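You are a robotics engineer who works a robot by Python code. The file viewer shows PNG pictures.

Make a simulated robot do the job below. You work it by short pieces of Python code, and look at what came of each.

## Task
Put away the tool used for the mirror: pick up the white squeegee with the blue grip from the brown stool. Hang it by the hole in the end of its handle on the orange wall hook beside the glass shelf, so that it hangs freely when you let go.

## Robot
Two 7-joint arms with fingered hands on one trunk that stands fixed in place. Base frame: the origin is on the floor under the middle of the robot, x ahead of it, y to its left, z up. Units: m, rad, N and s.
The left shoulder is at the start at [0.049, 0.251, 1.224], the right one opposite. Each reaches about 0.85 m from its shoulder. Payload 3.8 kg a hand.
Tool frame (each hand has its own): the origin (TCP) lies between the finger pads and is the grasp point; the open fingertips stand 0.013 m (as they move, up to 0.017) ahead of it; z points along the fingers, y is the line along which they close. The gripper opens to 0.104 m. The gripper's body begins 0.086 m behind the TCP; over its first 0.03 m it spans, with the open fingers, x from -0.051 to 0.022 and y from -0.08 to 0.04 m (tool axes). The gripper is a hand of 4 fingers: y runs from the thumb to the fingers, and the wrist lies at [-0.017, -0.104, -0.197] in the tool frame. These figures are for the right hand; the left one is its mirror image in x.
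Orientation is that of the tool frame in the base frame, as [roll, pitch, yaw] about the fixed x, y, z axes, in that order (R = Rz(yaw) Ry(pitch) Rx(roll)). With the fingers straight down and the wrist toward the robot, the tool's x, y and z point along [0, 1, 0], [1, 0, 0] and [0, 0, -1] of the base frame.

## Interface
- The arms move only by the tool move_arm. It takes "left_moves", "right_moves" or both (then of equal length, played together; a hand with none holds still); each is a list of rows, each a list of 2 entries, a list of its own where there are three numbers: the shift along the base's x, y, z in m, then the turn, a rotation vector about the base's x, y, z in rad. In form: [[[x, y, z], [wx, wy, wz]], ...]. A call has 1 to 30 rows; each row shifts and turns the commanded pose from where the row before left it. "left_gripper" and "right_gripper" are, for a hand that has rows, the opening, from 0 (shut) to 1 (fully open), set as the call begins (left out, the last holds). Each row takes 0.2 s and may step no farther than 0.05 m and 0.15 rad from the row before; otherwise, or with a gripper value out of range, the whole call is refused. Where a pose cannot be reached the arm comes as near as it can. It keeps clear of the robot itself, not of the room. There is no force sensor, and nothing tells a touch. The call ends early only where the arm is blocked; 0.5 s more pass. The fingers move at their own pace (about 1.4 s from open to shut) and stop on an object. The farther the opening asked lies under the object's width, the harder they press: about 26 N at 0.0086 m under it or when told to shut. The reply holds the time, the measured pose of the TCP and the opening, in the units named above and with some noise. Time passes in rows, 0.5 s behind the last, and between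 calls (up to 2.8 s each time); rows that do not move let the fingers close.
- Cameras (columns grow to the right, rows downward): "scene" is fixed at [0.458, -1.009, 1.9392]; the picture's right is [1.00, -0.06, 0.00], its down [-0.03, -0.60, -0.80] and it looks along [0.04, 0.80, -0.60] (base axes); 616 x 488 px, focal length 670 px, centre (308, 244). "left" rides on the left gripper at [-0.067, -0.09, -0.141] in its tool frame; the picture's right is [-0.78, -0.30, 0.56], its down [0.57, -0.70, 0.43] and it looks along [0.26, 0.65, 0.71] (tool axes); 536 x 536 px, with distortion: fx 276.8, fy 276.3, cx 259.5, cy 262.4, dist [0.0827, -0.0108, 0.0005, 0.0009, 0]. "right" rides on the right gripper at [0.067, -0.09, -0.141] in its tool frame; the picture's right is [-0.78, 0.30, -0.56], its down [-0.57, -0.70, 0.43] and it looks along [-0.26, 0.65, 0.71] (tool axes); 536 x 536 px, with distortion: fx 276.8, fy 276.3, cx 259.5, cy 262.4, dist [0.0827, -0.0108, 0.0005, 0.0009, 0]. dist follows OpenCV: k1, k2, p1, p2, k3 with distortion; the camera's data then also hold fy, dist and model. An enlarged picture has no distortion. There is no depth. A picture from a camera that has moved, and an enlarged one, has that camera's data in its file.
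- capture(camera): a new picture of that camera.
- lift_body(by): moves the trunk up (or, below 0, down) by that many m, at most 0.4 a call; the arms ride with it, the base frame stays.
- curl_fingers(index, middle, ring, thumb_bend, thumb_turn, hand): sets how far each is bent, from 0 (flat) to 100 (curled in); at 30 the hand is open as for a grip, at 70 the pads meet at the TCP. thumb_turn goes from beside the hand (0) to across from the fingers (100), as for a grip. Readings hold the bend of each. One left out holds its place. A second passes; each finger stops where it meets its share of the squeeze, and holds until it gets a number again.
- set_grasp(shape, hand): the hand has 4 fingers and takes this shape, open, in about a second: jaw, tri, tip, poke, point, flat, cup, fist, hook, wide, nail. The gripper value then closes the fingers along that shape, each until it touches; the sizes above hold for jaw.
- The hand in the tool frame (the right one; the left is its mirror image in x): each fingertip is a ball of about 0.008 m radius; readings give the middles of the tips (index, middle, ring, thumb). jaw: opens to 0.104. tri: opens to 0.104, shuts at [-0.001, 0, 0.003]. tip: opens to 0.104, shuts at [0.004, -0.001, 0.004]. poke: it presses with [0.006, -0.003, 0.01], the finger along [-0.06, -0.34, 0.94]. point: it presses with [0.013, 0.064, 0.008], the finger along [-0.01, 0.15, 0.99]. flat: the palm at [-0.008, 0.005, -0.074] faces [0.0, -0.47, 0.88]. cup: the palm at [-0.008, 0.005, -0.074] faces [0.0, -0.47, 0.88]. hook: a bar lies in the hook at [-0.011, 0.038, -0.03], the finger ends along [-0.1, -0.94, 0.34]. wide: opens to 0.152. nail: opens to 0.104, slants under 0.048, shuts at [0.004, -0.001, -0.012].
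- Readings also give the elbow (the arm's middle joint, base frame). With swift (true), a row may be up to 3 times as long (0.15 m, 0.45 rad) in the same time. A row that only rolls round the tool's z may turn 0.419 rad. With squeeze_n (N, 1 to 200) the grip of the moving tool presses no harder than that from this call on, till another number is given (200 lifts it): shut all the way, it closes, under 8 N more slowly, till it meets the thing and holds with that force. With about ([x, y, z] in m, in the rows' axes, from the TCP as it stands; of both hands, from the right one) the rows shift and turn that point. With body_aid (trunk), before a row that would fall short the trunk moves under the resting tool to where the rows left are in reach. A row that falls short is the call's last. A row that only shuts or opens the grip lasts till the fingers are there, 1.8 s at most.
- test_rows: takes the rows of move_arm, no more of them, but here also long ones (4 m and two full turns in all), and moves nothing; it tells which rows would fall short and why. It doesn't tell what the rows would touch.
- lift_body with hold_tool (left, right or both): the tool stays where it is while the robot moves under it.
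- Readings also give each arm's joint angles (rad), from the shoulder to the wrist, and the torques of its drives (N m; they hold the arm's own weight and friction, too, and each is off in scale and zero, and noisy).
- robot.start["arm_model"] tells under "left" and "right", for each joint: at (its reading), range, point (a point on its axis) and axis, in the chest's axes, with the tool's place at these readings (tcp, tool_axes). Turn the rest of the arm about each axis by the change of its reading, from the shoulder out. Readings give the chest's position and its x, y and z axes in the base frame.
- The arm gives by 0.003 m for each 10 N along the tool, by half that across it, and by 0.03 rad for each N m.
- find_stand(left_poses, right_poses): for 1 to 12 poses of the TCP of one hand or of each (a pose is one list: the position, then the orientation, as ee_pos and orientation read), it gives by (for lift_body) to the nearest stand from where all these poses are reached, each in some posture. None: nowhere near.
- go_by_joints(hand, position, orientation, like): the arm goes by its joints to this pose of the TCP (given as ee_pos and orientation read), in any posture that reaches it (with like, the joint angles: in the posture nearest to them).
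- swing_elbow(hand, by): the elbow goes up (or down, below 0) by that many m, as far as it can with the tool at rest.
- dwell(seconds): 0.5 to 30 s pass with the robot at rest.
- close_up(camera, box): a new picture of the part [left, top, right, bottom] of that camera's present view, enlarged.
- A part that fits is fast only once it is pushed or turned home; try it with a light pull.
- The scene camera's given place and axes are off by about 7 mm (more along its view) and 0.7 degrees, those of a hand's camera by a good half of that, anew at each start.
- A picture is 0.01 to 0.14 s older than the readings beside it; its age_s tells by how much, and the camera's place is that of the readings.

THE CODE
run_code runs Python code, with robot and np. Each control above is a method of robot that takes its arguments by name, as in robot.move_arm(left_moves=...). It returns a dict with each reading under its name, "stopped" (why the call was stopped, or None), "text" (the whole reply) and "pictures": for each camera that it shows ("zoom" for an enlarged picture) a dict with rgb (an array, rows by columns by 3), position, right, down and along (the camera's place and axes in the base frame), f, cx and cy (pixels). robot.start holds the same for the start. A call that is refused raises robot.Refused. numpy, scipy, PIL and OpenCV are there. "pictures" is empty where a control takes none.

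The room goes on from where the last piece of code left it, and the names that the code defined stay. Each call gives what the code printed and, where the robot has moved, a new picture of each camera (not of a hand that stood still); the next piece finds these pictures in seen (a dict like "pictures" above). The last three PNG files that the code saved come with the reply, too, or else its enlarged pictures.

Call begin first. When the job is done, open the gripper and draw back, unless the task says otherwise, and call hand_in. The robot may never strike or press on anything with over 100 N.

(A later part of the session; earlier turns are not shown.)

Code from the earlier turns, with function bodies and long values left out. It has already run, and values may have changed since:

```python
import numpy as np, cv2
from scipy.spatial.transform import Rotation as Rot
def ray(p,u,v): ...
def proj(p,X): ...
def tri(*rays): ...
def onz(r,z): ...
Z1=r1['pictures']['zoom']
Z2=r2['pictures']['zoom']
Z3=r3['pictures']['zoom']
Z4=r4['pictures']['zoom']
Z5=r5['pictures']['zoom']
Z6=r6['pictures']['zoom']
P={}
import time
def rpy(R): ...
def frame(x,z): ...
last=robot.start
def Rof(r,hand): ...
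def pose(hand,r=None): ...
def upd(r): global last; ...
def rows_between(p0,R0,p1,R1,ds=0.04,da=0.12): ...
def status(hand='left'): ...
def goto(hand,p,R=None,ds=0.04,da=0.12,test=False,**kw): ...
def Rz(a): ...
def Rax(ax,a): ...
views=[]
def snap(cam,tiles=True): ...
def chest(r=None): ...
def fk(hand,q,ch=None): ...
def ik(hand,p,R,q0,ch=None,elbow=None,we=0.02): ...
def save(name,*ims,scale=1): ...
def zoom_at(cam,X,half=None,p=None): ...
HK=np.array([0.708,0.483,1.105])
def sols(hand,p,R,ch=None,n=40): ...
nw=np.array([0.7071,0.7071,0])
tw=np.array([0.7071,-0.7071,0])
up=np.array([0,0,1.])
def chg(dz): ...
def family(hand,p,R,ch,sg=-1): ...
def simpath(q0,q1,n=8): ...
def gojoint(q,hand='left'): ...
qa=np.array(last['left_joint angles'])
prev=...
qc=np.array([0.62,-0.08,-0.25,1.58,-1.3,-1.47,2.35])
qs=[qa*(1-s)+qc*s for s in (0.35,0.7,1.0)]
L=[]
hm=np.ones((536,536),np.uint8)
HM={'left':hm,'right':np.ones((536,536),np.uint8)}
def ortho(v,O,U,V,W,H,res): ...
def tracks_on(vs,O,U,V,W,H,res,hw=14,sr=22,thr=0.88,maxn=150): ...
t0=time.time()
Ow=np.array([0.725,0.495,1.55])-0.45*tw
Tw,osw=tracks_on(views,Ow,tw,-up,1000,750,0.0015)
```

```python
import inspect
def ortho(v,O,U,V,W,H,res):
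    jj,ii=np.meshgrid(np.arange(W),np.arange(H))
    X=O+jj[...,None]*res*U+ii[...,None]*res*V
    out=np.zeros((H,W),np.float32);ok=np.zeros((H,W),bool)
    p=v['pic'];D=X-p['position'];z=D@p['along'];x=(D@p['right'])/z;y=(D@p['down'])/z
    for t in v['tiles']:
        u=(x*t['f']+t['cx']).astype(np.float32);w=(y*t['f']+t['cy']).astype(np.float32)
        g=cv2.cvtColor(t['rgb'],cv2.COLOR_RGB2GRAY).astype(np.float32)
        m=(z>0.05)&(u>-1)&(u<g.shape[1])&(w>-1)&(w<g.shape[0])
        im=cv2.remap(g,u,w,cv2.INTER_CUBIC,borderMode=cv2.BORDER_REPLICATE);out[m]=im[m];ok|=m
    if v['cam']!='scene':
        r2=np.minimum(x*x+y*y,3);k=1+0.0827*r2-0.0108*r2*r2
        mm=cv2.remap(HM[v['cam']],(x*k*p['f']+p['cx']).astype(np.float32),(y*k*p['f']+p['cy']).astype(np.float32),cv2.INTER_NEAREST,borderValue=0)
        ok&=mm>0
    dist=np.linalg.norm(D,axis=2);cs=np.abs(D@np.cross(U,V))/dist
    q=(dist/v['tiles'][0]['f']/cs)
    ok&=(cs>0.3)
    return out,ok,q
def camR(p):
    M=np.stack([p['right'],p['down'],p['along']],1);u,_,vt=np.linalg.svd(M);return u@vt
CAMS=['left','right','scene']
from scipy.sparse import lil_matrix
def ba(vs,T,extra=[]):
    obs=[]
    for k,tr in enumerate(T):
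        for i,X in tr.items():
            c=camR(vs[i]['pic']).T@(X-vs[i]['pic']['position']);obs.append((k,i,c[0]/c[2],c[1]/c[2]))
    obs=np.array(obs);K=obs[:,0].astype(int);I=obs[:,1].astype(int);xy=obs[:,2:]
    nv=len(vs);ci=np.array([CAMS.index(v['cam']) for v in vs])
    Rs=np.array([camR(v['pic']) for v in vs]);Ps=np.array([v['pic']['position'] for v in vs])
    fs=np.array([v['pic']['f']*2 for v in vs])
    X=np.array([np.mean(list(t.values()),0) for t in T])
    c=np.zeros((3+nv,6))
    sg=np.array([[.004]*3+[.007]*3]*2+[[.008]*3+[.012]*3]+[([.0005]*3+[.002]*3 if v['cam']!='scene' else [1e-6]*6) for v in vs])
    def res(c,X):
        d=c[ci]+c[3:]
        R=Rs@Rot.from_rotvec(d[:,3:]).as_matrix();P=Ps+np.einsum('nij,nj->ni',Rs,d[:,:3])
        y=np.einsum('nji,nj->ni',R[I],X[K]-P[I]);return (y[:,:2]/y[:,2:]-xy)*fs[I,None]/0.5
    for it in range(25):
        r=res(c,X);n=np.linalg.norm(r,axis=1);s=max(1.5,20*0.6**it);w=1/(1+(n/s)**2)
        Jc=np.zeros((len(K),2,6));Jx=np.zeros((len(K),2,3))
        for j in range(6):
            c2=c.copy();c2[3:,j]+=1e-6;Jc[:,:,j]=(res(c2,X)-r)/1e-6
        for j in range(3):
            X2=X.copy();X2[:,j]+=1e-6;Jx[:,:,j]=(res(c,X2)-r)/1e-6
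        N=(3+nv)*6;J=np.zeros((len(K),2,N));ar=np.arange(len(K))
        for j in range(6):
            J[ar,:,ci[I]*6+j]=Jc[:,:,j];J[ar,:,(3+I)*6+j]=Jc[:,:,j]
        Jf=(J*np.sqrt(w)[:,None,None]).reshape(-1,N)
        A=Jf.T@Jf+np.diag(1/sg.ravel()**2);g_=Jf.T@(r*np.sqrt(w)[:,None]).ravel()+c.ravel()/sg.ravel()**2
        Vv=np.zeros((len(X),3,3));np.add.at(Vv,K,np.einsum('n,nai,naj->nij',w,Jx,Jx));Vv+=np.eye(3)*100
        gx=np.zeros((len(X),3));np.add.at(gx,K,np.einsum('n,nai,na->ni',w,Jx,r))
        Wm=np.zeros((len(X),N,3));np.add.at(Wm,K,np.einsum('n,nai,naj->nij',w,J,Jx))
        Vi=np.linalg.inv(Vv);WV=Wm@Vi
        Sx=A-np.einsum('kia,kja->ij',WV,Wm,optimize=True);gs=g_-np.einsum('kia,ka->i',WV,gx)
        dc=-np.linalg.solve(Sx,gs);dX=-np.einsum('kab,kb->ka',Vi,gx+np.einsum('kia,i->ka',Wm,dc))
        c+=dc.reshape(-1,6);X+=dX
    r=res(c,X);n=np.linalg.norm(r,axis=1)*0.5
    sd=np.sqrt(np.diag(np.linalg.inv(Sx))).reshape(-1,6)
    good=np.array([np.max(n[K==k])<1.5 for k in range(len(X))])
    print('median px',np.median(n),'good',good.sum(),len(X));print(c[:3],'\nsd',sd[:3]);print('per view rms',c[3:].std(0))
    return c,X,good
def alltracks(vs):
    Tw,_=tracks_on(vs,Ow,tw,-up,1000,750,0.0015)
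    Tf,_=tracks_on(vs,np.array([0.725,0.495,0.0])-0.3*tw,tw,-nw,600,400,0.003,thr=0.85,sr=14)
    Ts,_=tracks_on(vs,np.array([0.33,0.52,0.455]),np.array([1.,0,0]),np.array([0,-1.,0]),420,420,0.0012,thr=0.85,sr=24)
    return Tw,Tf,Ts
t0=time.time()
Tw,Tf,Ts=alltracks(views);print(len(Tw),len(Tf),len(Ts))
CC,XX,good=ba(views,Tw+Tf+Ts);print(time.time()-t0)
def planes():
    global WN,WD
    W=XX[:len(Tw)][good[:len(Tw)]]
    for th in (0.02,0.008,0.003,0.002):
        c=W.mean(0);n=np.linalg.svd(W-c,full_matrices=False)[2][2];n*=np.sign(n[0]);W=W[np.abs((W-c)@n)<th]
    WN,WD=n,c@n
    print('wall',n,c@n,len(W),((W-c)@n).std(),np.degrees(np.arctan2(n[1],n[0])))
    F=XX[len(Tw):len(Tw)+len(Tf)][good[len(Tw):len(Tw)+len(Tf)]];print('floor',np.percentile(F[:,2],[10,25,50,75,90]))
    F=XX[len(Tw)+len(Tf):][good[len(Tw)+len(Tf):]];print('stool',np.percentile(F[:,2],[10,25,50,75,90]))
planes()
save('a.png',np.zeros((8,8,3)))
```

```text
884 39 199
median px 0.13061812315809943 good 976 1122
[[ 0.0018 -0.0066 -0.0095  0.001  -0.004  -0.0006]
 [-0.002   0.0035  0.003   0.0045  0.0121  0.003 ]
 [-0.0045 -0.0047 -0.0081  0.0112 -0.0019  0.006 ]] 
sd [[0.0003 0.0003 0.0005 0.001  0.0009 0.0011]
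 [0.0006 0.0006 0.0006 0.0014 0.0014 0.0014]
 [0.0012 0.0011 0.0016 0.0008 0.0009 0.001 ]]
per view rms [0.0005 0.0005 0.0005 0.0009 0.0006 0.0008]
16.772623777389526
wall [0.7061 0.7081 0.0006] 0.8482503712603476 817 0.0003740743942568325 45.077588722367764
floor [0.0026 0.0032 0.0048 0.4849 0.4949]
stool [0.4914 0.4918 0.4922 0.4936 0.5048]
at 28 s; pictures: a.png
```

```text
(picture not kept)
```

```python
def cor(p,cam,vi=None):
    d=CC[CAMS.index(cam)].copy()
    if vi is not None:d=d+CC[3+vi]
    R=camR(p);q=dict(p);q['position']=np.array(p['position'])+R@d[:3];R=R@Rot.from_rotvec(d[3:]).as_matrix()
    q['right'],q['down'],q['along']=R.T;return q
hk={}
hv=lambda i:cor(views[i]['hook'],'left',i)
obs={'tip':[(cor(Z1,'scene'),(205,321)),(cor(Z3,'left',0),(355,268)),(hv(5),(265,295)),(hv(6),(731-536,339)),(hv(8),(198,283)),(hv(12),(773-536,225)),(hv(13),(1345-1072,183))],
'stub':[(cor(Z1,'scene'),(259,220)),(cor(Z3,'left',0),(237,220)),(hv(5),(162,213)),(hv(6),(657-536,190)),(hv(8),(80,174)),(hv(12),(890-536,132)),(hv(13),(1475-1072,109))],
'bend1':[(cor(Z1,'scene'),(273,298)),(cor(Z3,'left',0),(287,284)),(hv(6),(745-536,260)),(hv(12),(860-536,243)),(hv(13),(1390-1072,228))],
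'bend2':[(cor(Z1,'scene'),(214,334)),(cor(Z3,'left',0),(354,284)),(hv(6),(749-536,340)),(hv(12),(781-536,251)),(hv(13),(1337-1072,214))]}
nw=np.array([WN[0],WN[1],0]);nw/=np.linalg.norm(nw);tw=np.cross(nw,up)
def wc(X): return np.array([X@tw,WD-X@WN,X[2]])
for n,o in obs.items():
    X,e=tri(*[ray(p,*uv) for p,uv in o]);hk[n]=X;print(n,X,e,'wallcoords',wc(X))
for n,a,b,c in [('hole',(476,170),(102,126),(212,93)),('joint',(301,207),(250,215),(131,248)),('neck',(170,250),(375,296),(62,391)),('bladeR',(184,403),(531,212),(243,470)),('bladeL',(77,151),(306,444),None),('scr',(446,332),(272,80),(341,223))]:
    rs=[ray(cor(Z2,'scene'),*a),ray(cor(Z4,'left',0),*b)]+([ray(cor(Z5,'right',1),*c)] if c else [])
    P[n]=tri(*rs)[0];print(n,tri(*rs))
# top view of sink rim
ims=[]
for i in (4,0,5,6):
    o=ortho(dict(views[i],pic=cor(views[i]['pic'],views[i]['cam'],i)),np.array([0.1,0.8,0.80]),np.array([1.,0,0]),np.array([0,-1.,0]),400,400,0.002)
    im=np.dstack([(o[0]*o[1]*1.5).clip(0,255)]*3)
    im[::50,:,2]=255;im[:,::50,2]=255;ims.append(im)
save('a.png',*ims)
```

```text
tip [0.6825 0.4611 1.1304] [0.0005, 0.0004, 0.0001, 0.0002, 0.0001, 0.0004, 0.0001] wallcoords [0.1576 0.0391 1.1304]
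stub [0.7008 0.4793 1.1548] [0.0003, 0.0008, 0.0005, 0.0003, 0.0002, 0.0003, 0.0003] wallcoords [0.1577 0.0133 1.1548]
bend1 [0.7068 0.4845 1.1244] [0.001, 0.001, 0.0009, 0.0005, 0.0006] wallcoords [0.1584 0.0054 1.1244]
bend2 [0.6867 0.4653 1.1236] [0.0001, 0.0009, 0.0002, 0.0004, 0.0007] wallcoords [0.1577 0.0332 1.1236]
hole (array([0.6548, 0.286 , 0.5022]), [0.001, 0.0003, 0.0007])
joint (array([0.5469, 0.2522, 0.5156]), [0.0009, 0.0015, 0.0007])
neck (array([0.469 , 0.2278, 0.5113]), [0.0006, 0.0004, 0.001])
bladeR (array([0.4736, 0.1266, 0.5008]), [0.0003, 0.0004, 0.0006])
bladeL (array([0.4159, 0.3163, 0.5027]), [0.0005, 0.0005])
scr (array([0.6259, 0.1751, 0.4906]), [0.0002, 0.0008, 0.0007])
at 28 s; pictures: a.png
```

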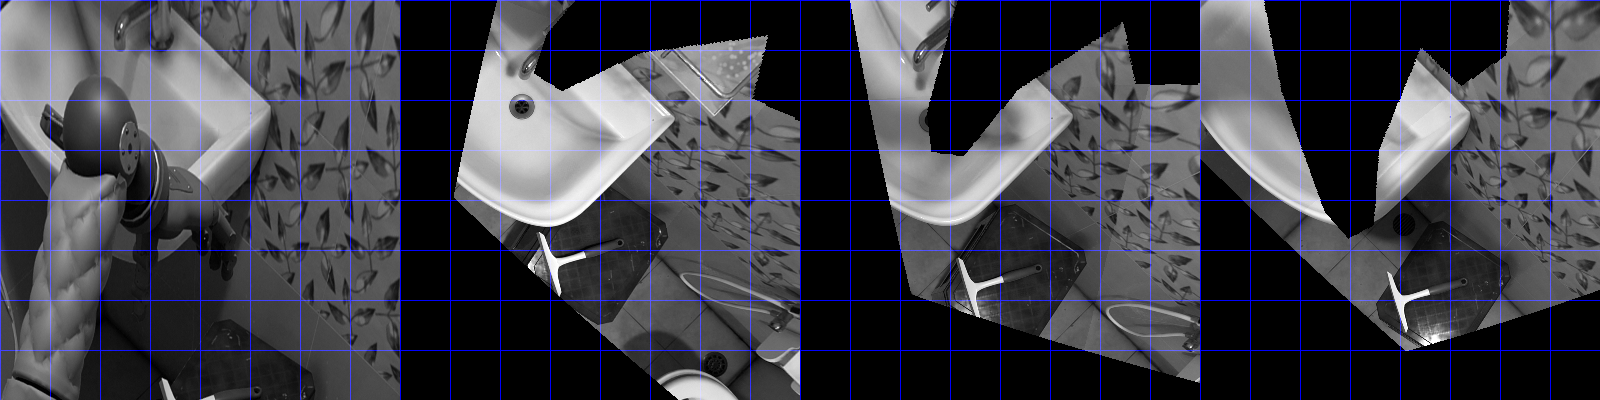

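```python
h=P['hole']-P['neck'];h[2]=0;h/=np.linalg.norm(h);Rp=frame(-h,[0,0,-1]);Rh=frame([0,0,-1],nw)
G=P['hole']-0.06*h;G[2]=0.509;print(h,G)
sink=np.array([(0.64,0.57),(0.46,0.38),(0.39,0.35),(0.3,0.37),(0.2,0.43),(0.1,0.6),(0.3,0.9)],np.float32)
def sinkd(X):
    d=-cv2.pointPolygonTest(sink.reshape(-1,1,2),(float(X[0]),float(X[1])),True)
    dz=max(X[2]-0.80,0.62-X[2],0);return np.hypot(max(d,0),dz)
def armclear(q=None,ch=None):
    p,R,pts=fk('left',q if q is not None else last['left_joint angles'],ch)
    S_=[pts[1]*(1-s)+pts[3]*s for s in np.linspace(0,1,8)]+[pts[3]*(1-s)+pts[5]*s for s in np.linspace(0,1,8)]
    return round(min(sinkd(x) for x in S_),3)
for dz in (-0.17,-0.2,-0.23,-0.26):
    print(dz)
    ss=[s for s in sols('left',G,Rp,chg(dz),n=40) if s[1][5]<0];ss.sort(key=lambda s:s[1][2]);prev=-9
    for m,q,e in ss:
        if q[2]-prev>0.3: print('  ',round(m,2),q.round(2),e.round(2),armclear(q,chg(dz)));prev=q[2]
t=goto('left',[0.57,0.22,0.78],Rp,test=True)
t=goto('left',[0.57,0.22,0.76],Rp,test=True)
```

```text
[0.9543 0.299  0.    ] [0.5975 0.2681 0.509 ]
-0.17
   0.16 [ 1.24 -0.06 -2.12  0.19  1.42 -1.36  2.38] [0.37 0.2  0.87] 0.159
   0.15 [ 1.19 -0.05 -1.56  0.18  0.87 -1.41  2.35] [0.37 0.2  0.87] 0.16
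   0.16 [ 1.16 -0.05 -1.22  0.19  0.53 -1.43  2.33] [0.37 0.2  0.87] 0.159
   0.17 [ 1.12 -0.07 -0.8   0.2   0.11 -1.45  2.29] [0.37 0.21 0.87] 0.158
   0.17 [ 1.1  -0.09 -0.49  0.2  -0.19 -1.45  2.26] [0.37 0.21 0.87] 0.158
   0.16 [ 1.1  -0.13 -0.06  0.2  -0.62 -1.43  2.22] [0.37 0.2  0.87] 0.159
   0.16 [ 1.11 -0.18  0.49  0.2  -1.16 -1.39  2.18] [0.37 0.2  0.87] 0.16
   0.17 [ 1.14 -0.22  1.06  0.2  -1.71 -1.33  2.17] [0.37 0.2  0.87] 0.16
-0.2
   0.15 [ 1.51  0.09 -2.41  0.73  1.67 -1.33  2.65] [0.41 0.26 0.91] 0.14
   0.39 [ 1.35  0.19 -1.87  0.73  1.16 -1.53  2.61] [0.39 0.28 0.87] 0.099
   0.35 [ 1.2   0.2  -1.42  0.73  0.74 -1.66  2.52] [0.38 0.29 0.84] 0.078
   0.26 [ 1.06  0.15 -0.98  0.73  0.31 -1.74  2.38] [0.36 0.27 0.81] 0.085
   0.25 [ 0.98  0.07 -0.67  0.73 -0.   -1.76  2.26] [0.34 0.25 0.8 ] 0.103
   0.3 [ 0.9  -0.1  -0.14  0.73 -0.57 -1.7   2.06] [0.33 0.21 0.79] 0.146
   0.07 [ 0.95 -0.33  0.54  0.73 -1.23 -1.5   1.9 ] [0.33 0.16 0.8 ] 0.192
-0.23
   0.26 [ 1.54  0.25 -2.09  0.96  1.37 -1.5   2.74] [0.42 0.3  0.88] 0.099
   0.32 [ 1.39  0.3  -1.75  0.96  1.07 -1.65  2.68] [0.4  0.32 0.85] 0.061
   0.16 [ 1.13  0.28 -1.16  0.96  0.53 -1.85  2.49] [0.37 0.31 0.79] 0.043
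   0.1 [ 0.92  0.1  -0.57  0.96 -0.1  -1.91  2.19] [0.34 0.27 0.75] 0.094
   0.17 [ 0.85 -0.09 -0.16  0.96 -0.57 -1.84  1.98] [0.32 0.22 0.74] 0.144
   0.14 [ 0.85 -0.26  0.2   0.96 -0.95 -1.71  1.84] [0.32 0.17 0.75] 0.182
-0.26
   0.02 [ 1.82  0.16 -2.55  1.13  1.78 -1.29  2.81] [0.45 0.28 0.92] 0.144
   0.24 [ 1.5   0.37 -1.81  1.14  1.15 -1.7   2.76] [0.42 0.34 0.85] 0.049
   0.02 [ 1.11  0.32 -1.05  1.14  0.47 -1.98  2.48] [0.37 0.33 0.76] 0.027
   0.03 [ 0.86 -0.37  0.33  1.14 -1.12 -1.71  1.69] [0.31 0.14 0.72] 0.196
every row is in reach
left fingertips at the last pose, as now bent (base frame): [[0.564, 0.281, 0.778], [0.542, 0.275, 0.776], [0.519, 0.268, 0.78], [0.588, 0.164, 0.779]]
every row is in reach
left fingertips at the last pose, as now bent (base frame): [[0.564, 0.281, 0.757], [0.542, 0.275, 0.756], [0.519, 0.268, 0.76], [0.588, 0.164, 0.759]]
at 28 s; pictures: scene
```

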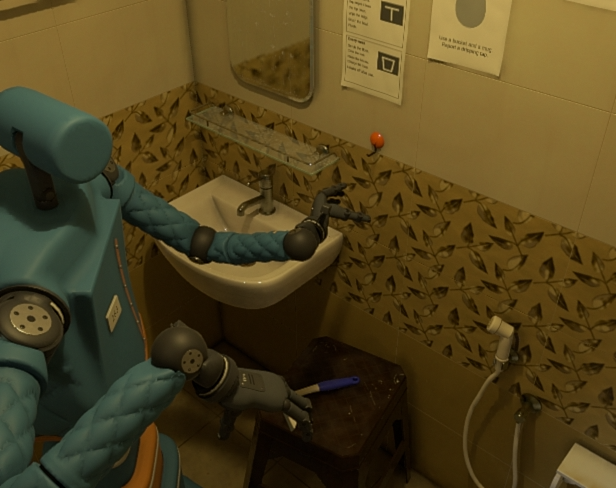

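```python
r=goto('left',[0.57,0.22,0.78],Rp,ds=0.03,da=0.1);print(armclear())
v1=snap('left');v1['sq']=zoom_at('left',G,half=90,p=v1['pic'])
if not r['stopped']:
    r=upd(robot.lift_body(by=-0.1));status();print(armclear(),r['chest position'])
    v2=snap('left');v2['sq']=zoom_at('left',G,half=110,p=v2['pic'])
save('a.png',v1['sq'],v2['sq'])
```

```text
left pos [0.5719, 0.2202, 0.7797] rpy [3.141, 0.001, -2.841] w 0.1038 elbow [0.3046, 0.2135, 1.0309] q [0.915, -0.07, -0.492, 0.703, -0.206, -1.887, 2.173] stopped None
0.273
left pos [0.5691, 0.2205, 0.6803] rpy [3.141, -0.001, -2.841] w 0.1038 elbow [0.2927, 0.1938, 0.8856] q [0.806, -0.159, -0.209, 0.969, -0.576, -1.955, 1.998] stopped None
0.197 [0.0601, -0.0006, 1.1244]
at 33 s; pictures: scene, right, left, a.png
```

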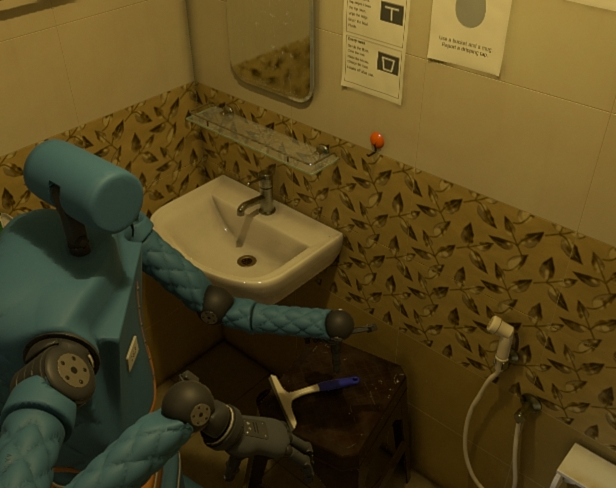

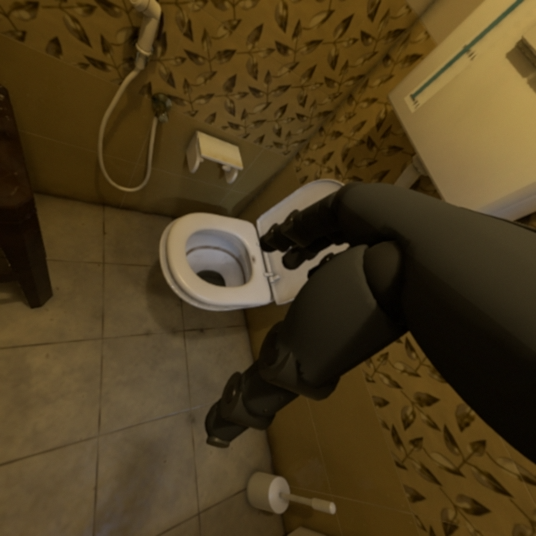

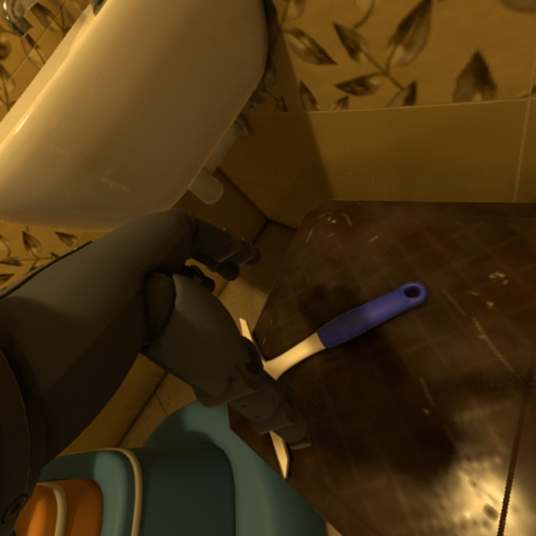

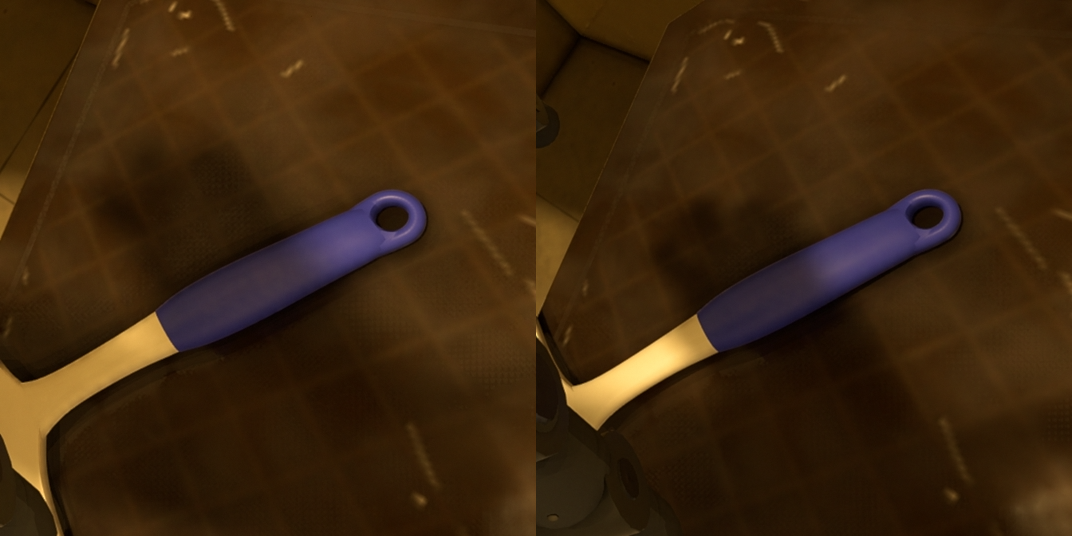

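```python
def bluemask(rgb):
    f=cv2.GaussianBlur(rgb.astype(np.float32),(0,0),0.8)
    return (f[...,2]+2)/(f[...,0]+f[...,1]+4)
lat=np.cross(up,h)
PV=[cor(Z2,'scene'),cor(Z4,'left',0),cor(Z5,'right',1),cor(v1['sq'],'left'),cor(v2['sq'],'left')]
for i in (5,6,7,8,10):
    for t in views[i]['tiles']:
        u,w=proj(cor(t,'left',i),G)[0]
        if 30<u<506 and 30<w<506: PV.append(cor(t,'left',i))
for s in (0,0.02,0.03,0.045,0.06,0.075,0.09,0.105):
    A=[];B=[];Wd=[]
    for p in PV:
        c=P['hole']-s*h;c[2]=0.503
        d=c-p['position'];d-=h*(d@h);d/=np.linalg.norm(d);n=np.cross(h,d);n*=np.sign(n@lat)
        ts=np.linspace(-0.03,0.03,241);uv=proj(p,c+ts[:,None]*n).astype(np.float32)
        m=cv2.remap(bluemask(p['rgb']),uv[:,:1].copy(),uv[:,1:].copy(),cv2.INTER_LINEAR)[:,0]>0.42
        if m.sum()<10:continue
        lo,hi=ts[m][[0,-1]];A.append([n@lat,n[2]]);B.append((lo+hi)/2);Wd.append((hi-lo)/2)
    A=np.array(A);x=np.linalg.lstsq(A,B,rcond=None)[0];ab=np.linalg.lstsq(A**2,np.array(Wd)**2,rcond=None)[0]
    print(s,'lat',round(x[0],4),'z',round(0.503+x[1],4),'half w,t',np.sqrt(np.abs(ab)),'res',np.std(A@x-B).round(4))
save('a.png',np.zeros((8,8,3)))
```

```text
0 lat 0.0002 z 0.4991 half w,t [0.0129 0.0094] res 0.0004
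0.02 lat 0.0003 z 0.5009 half w,t [0.0123 0.0109] res 0.0005
0.03 lat 0.0004 z 0.5023 half w,t [0.0126 0.0128] res 0.0005
0.045 lat 0.0006 z 0.5043 half w,t [0.0131 0.0139] res 0.0006
0.06 lat 0.0009 z 0.5052 half w,t [0.014  0.0157] res 0.0005
0.075 lat 0.0008 z 0.5073 half w,t [0.0142 0.0174] res 0.0006
0.09 lat 0.0009 z 0.5089 half w,t [0.0139 0.0181] res 0.0007
0.105 lat 0.0009 z 0.513 half w,t [0.0126 0.0104] res 0.0004
at 33 s; pictures: a.png
```

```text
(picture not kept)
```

```python
G=P['hole']-0.06*h+0.0008*lat;G[2]=0.509
ax=h-0.10*up;ax/=np.linalg.norm(ax)
Rg=frame(-ax,np.cross(-ax,lat));print(Rg)
t=goto('left',G+[0,0,0.16],Rg,test=True)
r=goto('left',G+[0,0,0.16],Rg,ds=0.02,left_gripper=0.65);print(armclear())
r=upd(robot.lift_body(by=-0.1));status();print(armclear(),r['chest position'],r['left_fingertips'])
t=goto('left',G,Rg,ds=0.01,test=True)
v3=snap('left');v3['sq']=zoom_at('left',G,half=130,p=v3['pic'])
save('a.png',v3['sq'],zoom_at('scene',G,half=80))
```

```text
[[-0.9495 -0.299  -0.095 ]
 [-0.2975  0.9543 -0.0297]
 [ 0.0995  0.     -0.995 ]]
every row is in reach
left fingertips at the last pose, as now bent (base frame): [[0.591, 0.329, 0.664], [0.569, 0.323, 0.665], [0.547, 0.316, 0.672], [0.616, 0.212, 0.667]]
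left pos [0.5979, 0.2676, 0.6688] rpy [3.139, -0.093, -2.839] w 0.0614 elbow [0.3429, 0.2205, 0.9405] q [1.031, -0.068, -0.258, 0.555, -0.375, -1.808, 2.012] stopped None
0.19
left pos [0.598, 0.2683, 0.5698] rpy [3.139, -0.093, -2.839] w 0.0659 elbow [0.3308, 0.2181, 0.7867] q [0.913, -0.093, -0.131, 0.953, -0.569, -1.95, 1.878] stopped None
0.143 [0.0969, -0.0013, 1.0237] [[-0.0106, 0.0407, 0.0042], [0.0107, 0.0419, 0.004], [0.0328, 0.0412, 0.0003], [0.0002, -0.0431, 0.0036]]
every row is in reach
left fingertips at the last pose, as now bent (base frame): [[0.595, 0.312, 0.502], [0.574, 0.306, 0.504], [0.553, 0.3, 0.51], [0.61, 0.228, 0.504]]
at 36 s; pictures: scene, right, left, a.png
```

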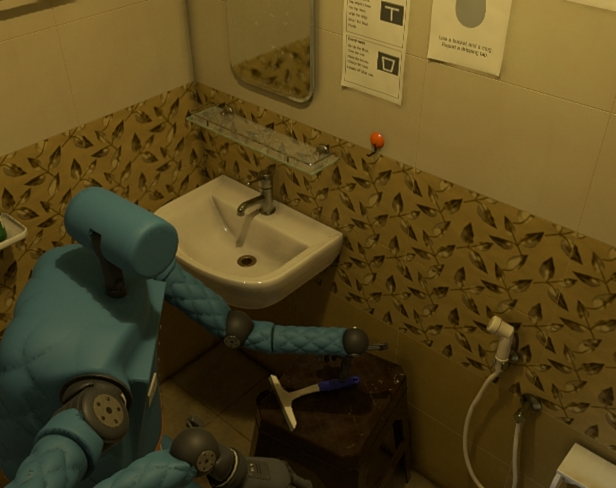

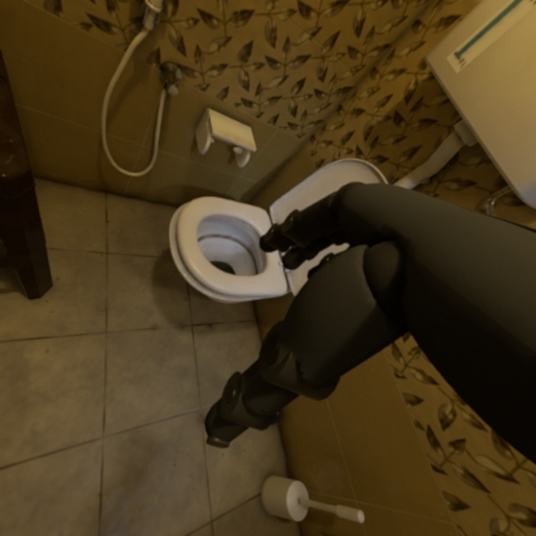

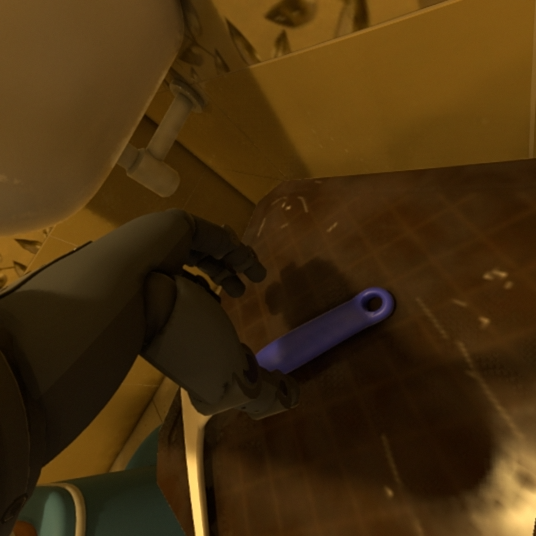

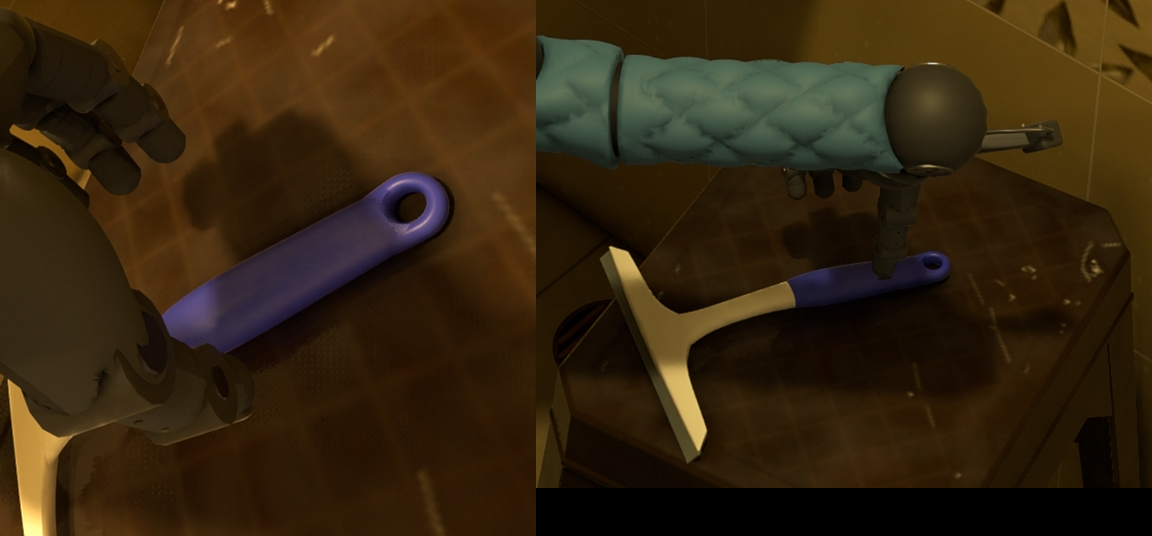

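```python
def mark(p,pts,col=(0,255,0),im=None,r=3):
    im=(255*(p['rgb']/255.)**0.7).astype(np.uint8).copy() if im is None else im
    for u,v in proj(p,np.array(pts)):
        if abs(u)<5000 and abs(v)<5000: cv2.circle(im,(int(round(u*8)),int(round(v*8))),r*8,col,1,cv2.LINE_AA,3)
    return im
def tips():
    p,R=pose('left');return p+np.array(last['left_fingertips'])@R.T
ringA=cor(zoom_at('left',P['hole']),'left')
r=goto('left',G+[0,0,0.02],Rg,ds=0.01);print(armclear())
a=cor(zoom_at('left',G,half=130),'left');b=cor(zoom_at('scene',G+[0,0,0.01],half=52),'scene')
ringB=cor(zoom_at('left',P['hole']),'left')
pts=list(tips())+[P['hole']]
save('a.png',mark(a,pts),mark(b,pts));save('b.png',mark(ringA,[P['hole']]),mark(ringB,[P['hole']]))
```

```text
left pos [0.5975, 0.2699, 0.5301] rpy [3.14, -0.1, -2.838] w 0.0659 elbow [0.3429, 0.2228, 0.789] q [0.948, -0.063, -0.206, 0.761, -0.449, -1.833, 1.993] stopped None
0.135
at 37 s; pictures: scene, left, a.png, b.png
```

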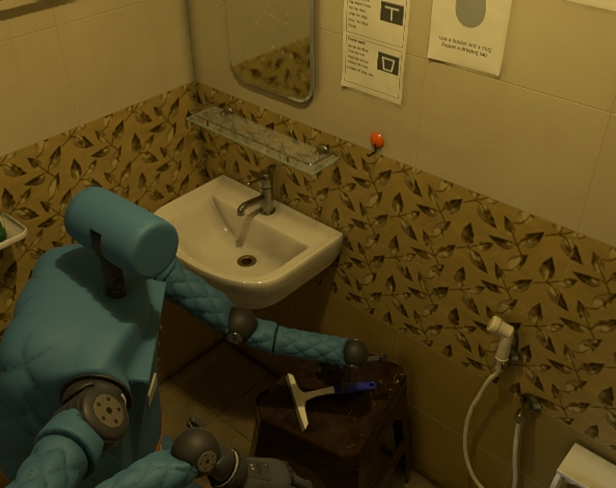

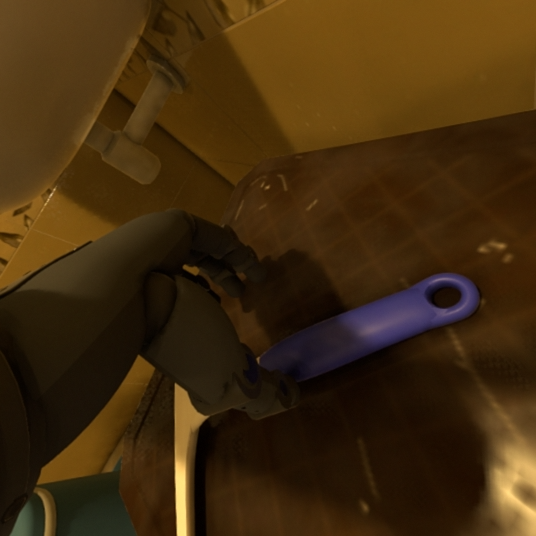

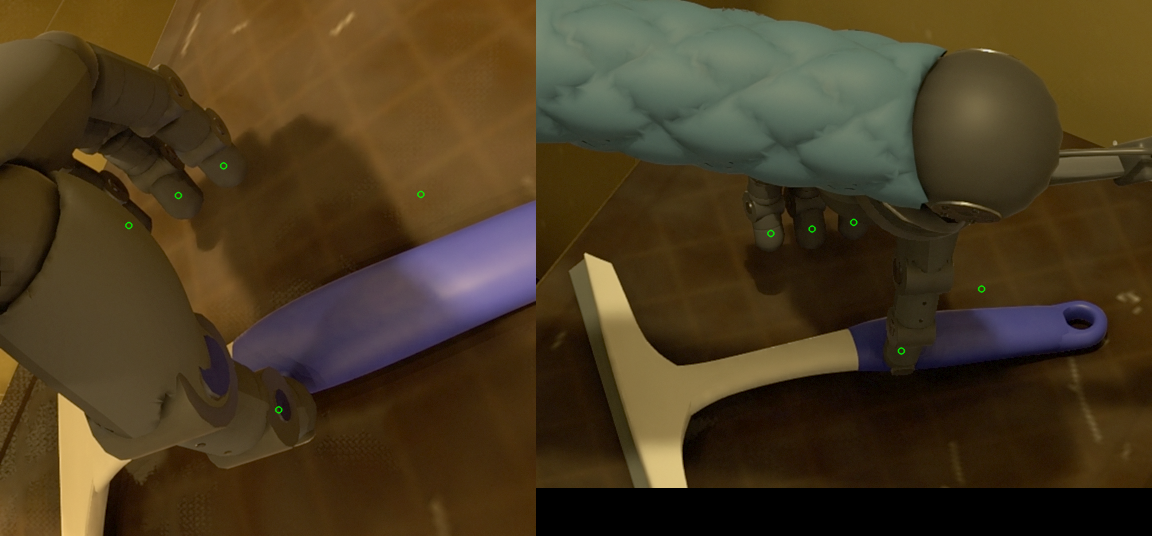

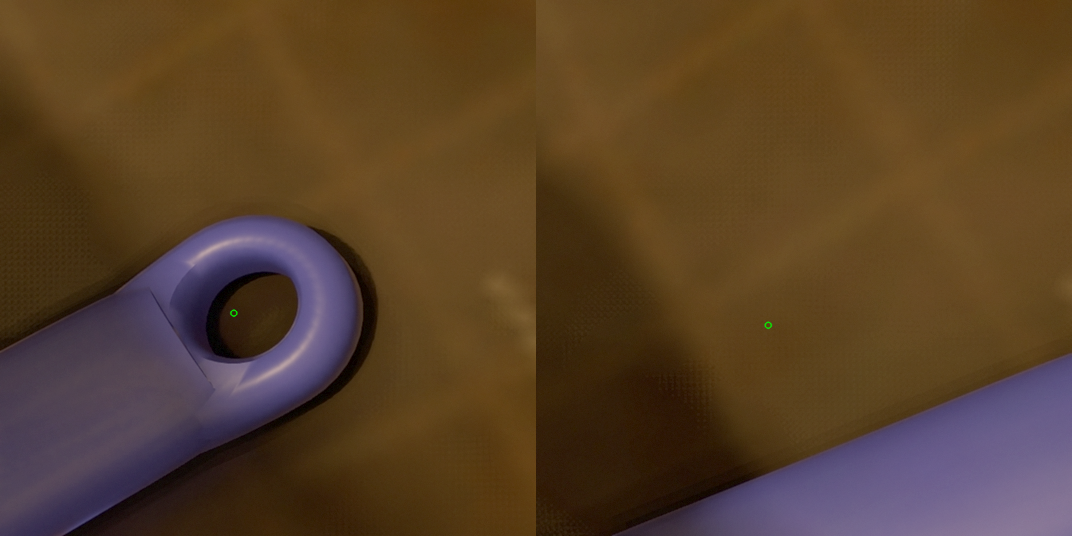

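```python
print(last['left_fingertips'],last['left_joint torques'],last['chest position'])
b0=b;a0=a
r=goto('left',G+[0,0,0.08],Rg,ds=0.015);print(armclear())
s1=robot.close_up(camera='scene',box=[230,310,440,488])['pictures']['zoom']
r=upd(robot.dwell(seconds=2))
s2=robot.close_up(camera='scene',box=[230,310,440,488])['pictures']['zoom']
g_=lambda p:(255*(p['rgb']/255.)**0.6)
save('a.png',g_(Z6),g_(s2),np.dstack([g_(Z6)[...,1],g_(s2)[...,1],g_(s1)[...,1]]))
Zs=cor(robot.close_up(camera='scene',box=[270,345,400,445])['pictures']['zoom'],'scene')
Zl=cor(zoom_at('left',G+0.04*h,half=130),'left')
save('b.png',g_(Zs),g_(Zl))
```

```text
[[-0.0106, 0.0407, 0.0042], [0.0107, 0.0419, 0.004], [0.0328, 0.0412, 0.0003], [0.0002, -0.0431, 0.0036]] [22.26, -1.39, 0.07, 4.14, -0.46, -0.26, -0.07] [0.098, -0.0008, 1.0241]
left pos [0.598, 0.2691, 0.5861] rpy [-3.141, -0.1, -2.839] w 0.0659 elbow [0.3362, 0.225, 0.7855] q [0.918, -0.061, -0.185, 1.016, -0.51, -2.023, 1.868] stopped None
0.135
at 41 s; pictures: scene, left, a.png, b.png
```

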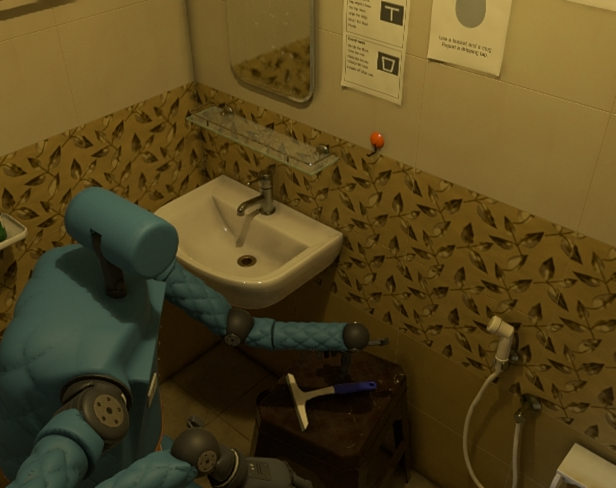

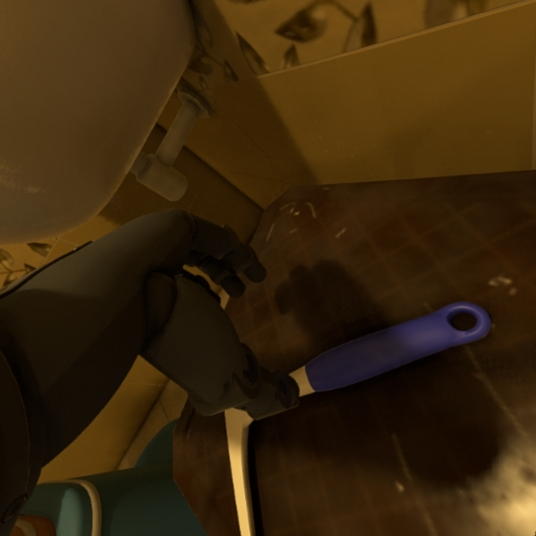

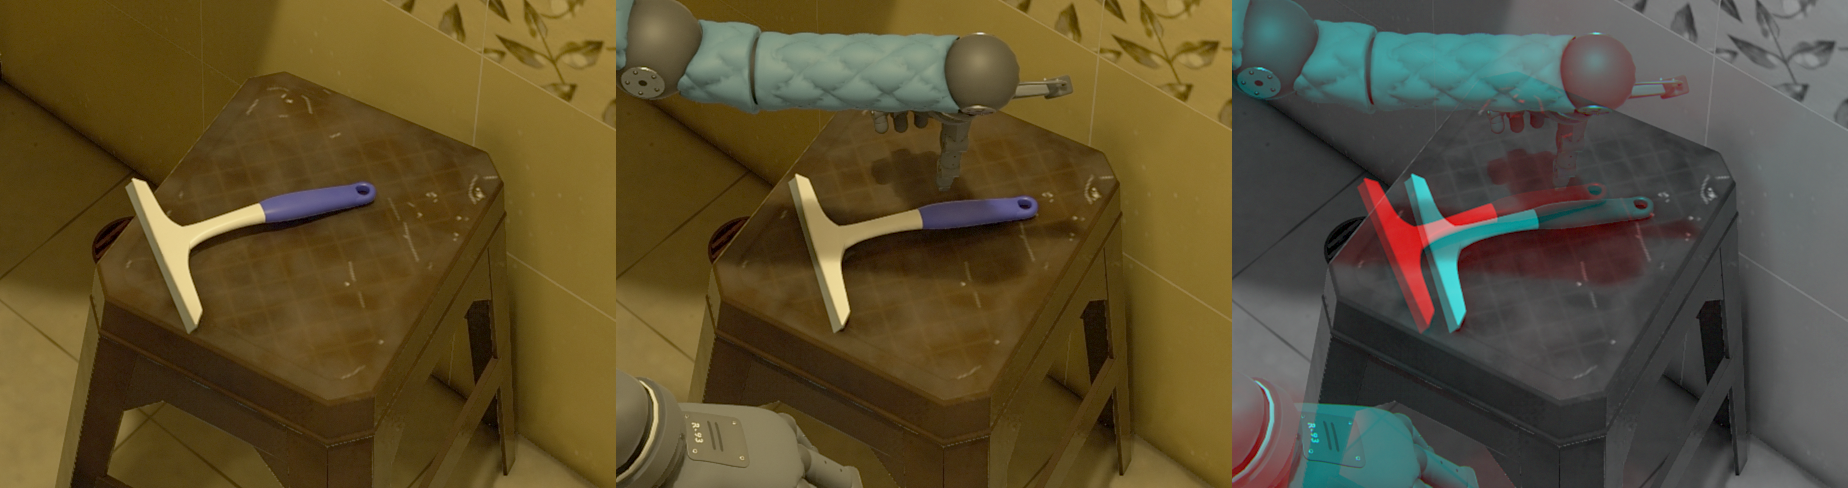

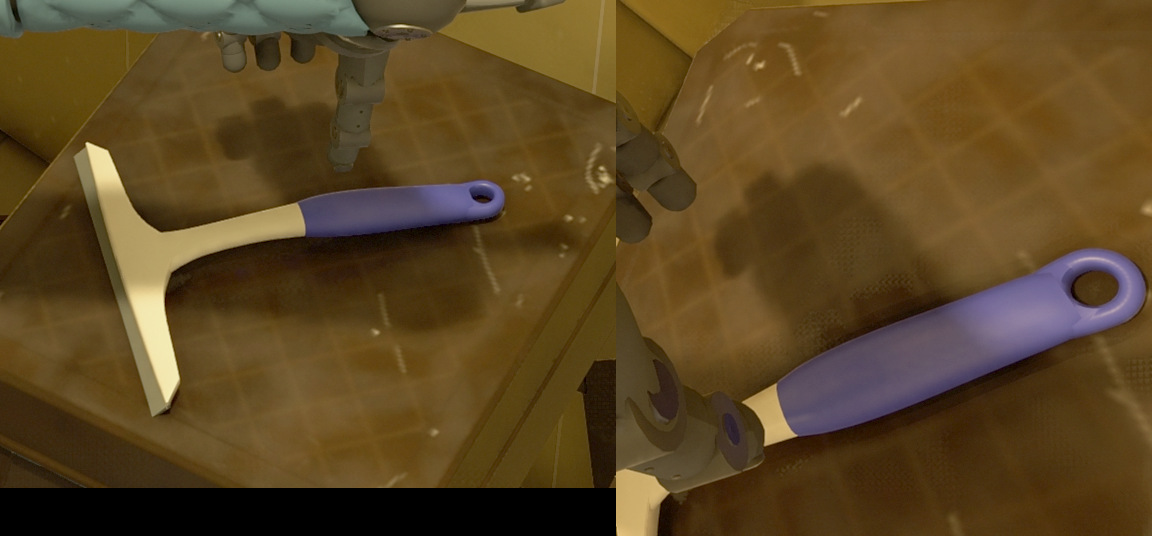

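```python
H2,e=tri(ray(Zs,483,198),ray(Zl,478,288));print(H2,e, onz(ray(Zs,483,198),0.497),onz(ray(Zl,478,288),0.497))
J2,e=tri(ray(Zs,303,216),ray(Zl,787-616,408));print(J2,e)
N2=onz(ray(Zs,167,250),P['neck'][2]);bl=onz(ray(Zs,88,143),P['bladeL'][2]);br=onz(ray(Zs,170,402),P['bladeR'][2]);print(N2,bl,br)
h2=H2-N2;h2[2]=0;h2/=np.linalg.norm(h2);print(h2,np.degrees(np.arctan2(h2[1],h2[0])))
h=h2;lat=np.cross(up,h)
def center(PV,H,s):
    A=[];B=[]
    for p in PV:
        c=H-s*h;c[2]=0.503
        d=c-p['position'];d-=h*(d@h);d/=np.linalg.norm(d);n=np.cross(h,d);n*=np.sign(n@lat)
        ts=np.linspace(-0.03,0.03,241);uv=proj(p,c+ts[:,None]*n).astype(np.float32)
        m=cv2.remap(bluemask(p['rgb']),uv[:,:1].copy(),uv[:,1:].copy(),cv2.INTER_LINEAR)[:,0]>0.45
        lo,hi=ts[m][[0,-1]];A.append([n@lat,n[2]]);B.append(((lo+hi)/2-n[2]*(0.499+0.11*s-0.503))/(n@lat))
    return np.round(B,4)
for s in (0.03,0.06,0.09):print(s,center([Zs,Zl],H2,s))
G=H2-0.06*h;G[2]=0.509
ax=h-0.10*up;ax/=np.linalg.norm(ax);Rg=frame(-ax,np.cross(-ax,lat));print(G)
t=goto('left',G,Rg,ds=0.01,test=True)
print(ik('left',G,Rg,np.array(last['left_joint angles'])))
```

```text
[0.7002 0.2643 0.499 ] [0.0001, 0.0001] [0.7005 0.2661 0.497 ] [0.7001 0.2648 0.497 ]
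[0.59   0.2427 0.5157] [0.0001, 0.0001]
[0.5091 0.2258 0.5113] [0.4662 0.3198 0.5027] [0.5052 0.1254 0.5008]
[0.9802 0.198  0.    ] 11.42014805759048
0.03 [-0.0006  0.0003]
0.06 [0.0004 0.0009]
0.09 [0.0016 0.0012]
[0.6414 0.2525 0.509 ]
left hand would fall short: row 8, 9 (row 8: the arm is stretched; short by 0.011 m and 0.017 rad; the last pose is in reach with the trunk moved by -0.1 m; with body_aid the robot looks for a place from which the rows are in reach)
left fingertips at the last pose, as now bent (base frame): [[0.643, 0.293, 0.504], [0.621, 0.29, 0.506], [0.6, 0.285, 0.513], [0.649, 0.209, 0.507]]
(array([ 1.212 , -0.1378, -0.1656,  0.1915, -0.4926, -1.4943,  2.0552]), np.float64(0.01431450607800138))
at 41 s; pictures: scene
```

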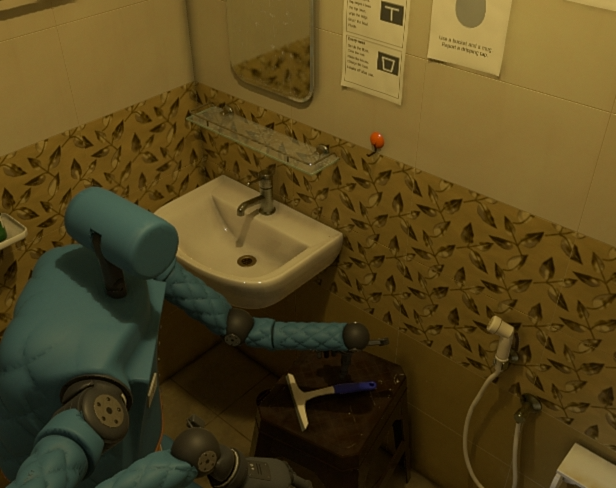

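```python
G=G+0.0005*lat
t=goto('left',G+[0,0,0.095],Rg,ds=0.015,test=True)
r=goto('left',G+[0,0,0.095],Rg,ds=0.015);print(armclear())
r=upd(robot.lift_body(by=-0.05));status();print(armclear(),r['chest position'])
t=goto('left',G,Rg,ds=0.01,test=True)
print(ik('left',G,Rg,np.array(last['left_joint angles'])))
def look(pts,cl=None,hl=130,hs=52):
    cl=G if cl is None else cl
    a=cor(zoom_at('left',cl,half=hl),'left');b=cor(zoom_at('scene',cl,half=hs),'scene')
    save('a.png',mark(a,pts),mark(b,pts));return a,b
a,b=look(list(tips())+[H2,J2],G+0.02*h)
```

```text
every row is in reach
left fingertips at the last pose, as now bent (base frame): [[0.643, 0.294, 0.599], [0.621, 0.29, 0.601], [0.6, 0.286, 0.607], [0.649, 0.209, 0.601]]
left pos [0.6428, 0.253, 0.6047] rpy [-3.138, -0.105, -2.942] w 0.0659 elbow [0.3737, 0.2212, 0.8307] q [1.105, -0.072, -0.288, 0.745, -0.4, -1.922, 1.876] stopped None
0.137
left pos [0.6393, 0.2511, 0.5543] rpy [-3.138, -0.103, -2.942] w 0.0659 elbow [0.3673, 0.1996, 0.7464] q [1.031, -0.147, -0.094, 0.967, -0.661, -1.963, 1.738] stopped None
0.152 [0.12, -0.0001, 0.9732]
every row is in reach
left fingertips at the last pose, as now bent (base frame): [[0.645, 0.296, 0.503], [0.623, 0.293, 0.505], [0.602, 0.288, 0.512], [0.651, 0.211, 0.505]]
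(array([ 1.061 , -0.1484, -0.0735,  0.7519, -0.6398, -1.8067,  1.8434]), np.float64(4.449169695259892e-06))
at 43 s; pictures: scene, right, left, a.png
```

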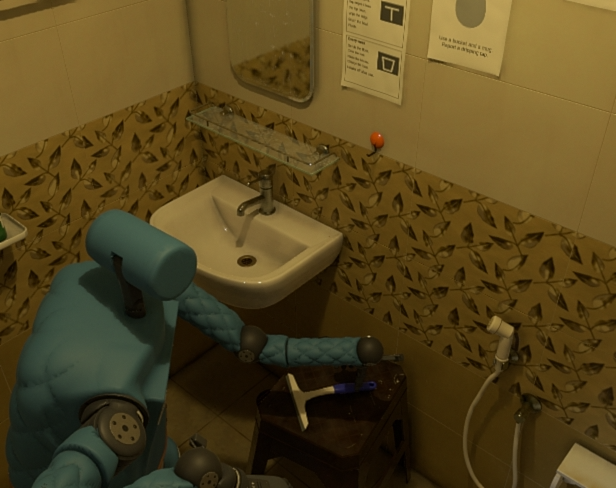

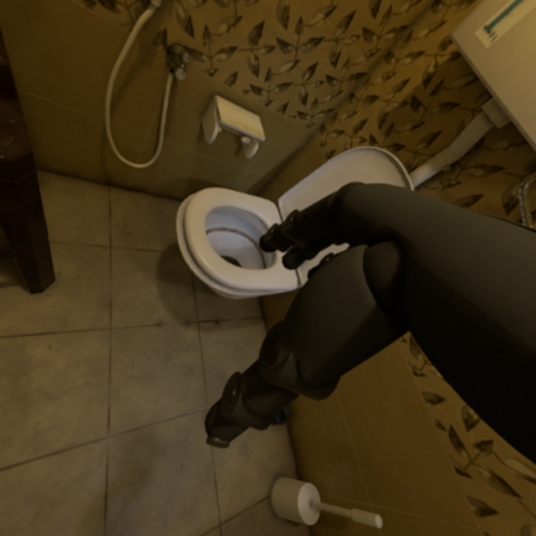

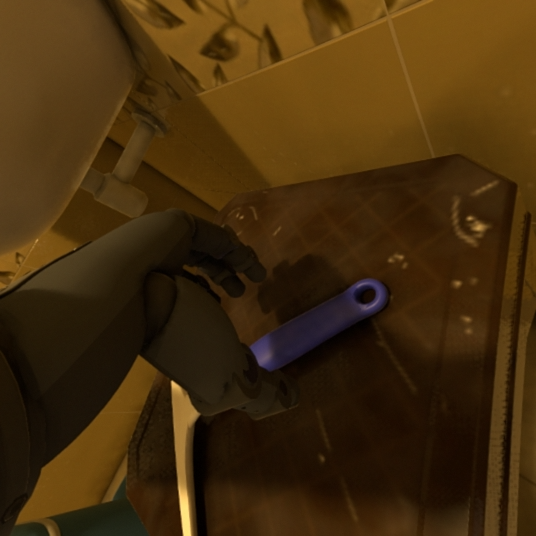

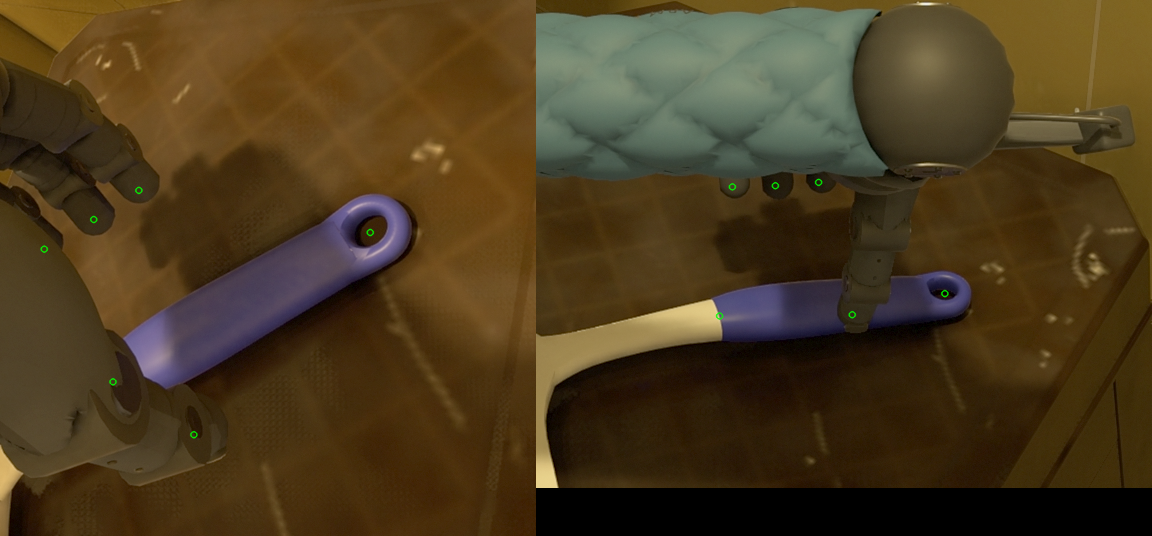

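```python
G[2]=0.5075
r=goto('left',G+[0,0,0.015],Rg,ds=0.008);print(armclear())
a,b=look(list(tips())+[H2,J2],G+0.02*h)
# has the squeegee stayed?
u,w=proj(a,H2+0.0105*lat)[0];u2,w2=proj(a,H2)[0];bm=bluemask(a['rgb'])
print(bm[int(w),int(u)],bm[int(w2),int(u2)])
if bm[int(w),int(u)]>0.45 and bm[int(w2),int(u2)]<0.45:
    r=goto('left',G,Rg,ds=0.005)
    a,b=look(list(tips())+[H2,J2],G+0.02*h)
print(tips())
```

```text
left pos [0.6437, 0.2528, 0.5219] rpy [-3.139, -0.096, -2.941] w 0.0659 elbow [0.371, 0.2089, 0.7514] q [1.045, -0.112, -0.162, 0.841, -0.557, -1.881, 1.84] stopped None
0.143
0.6446048 0.09246543
left pos [0.6408, 0.2532, 0.507] rpy [-3.141, -0.098, -2.941] w 0.0659 elbow [0.3717, 0.2153, 0.7505] q [1.051, -0.079, -0.253, 0.794, -0.454, -1.861, 1.904] stopped None
[[0.6426 0.2951 0.5018]
 [0.6216 0.2921 0.504 ]
 [0.6006 0.2871 0.5099]
 [0.6489 0.2109 0.5035]]
at 45 s; pictures: scene, left, a.png
```

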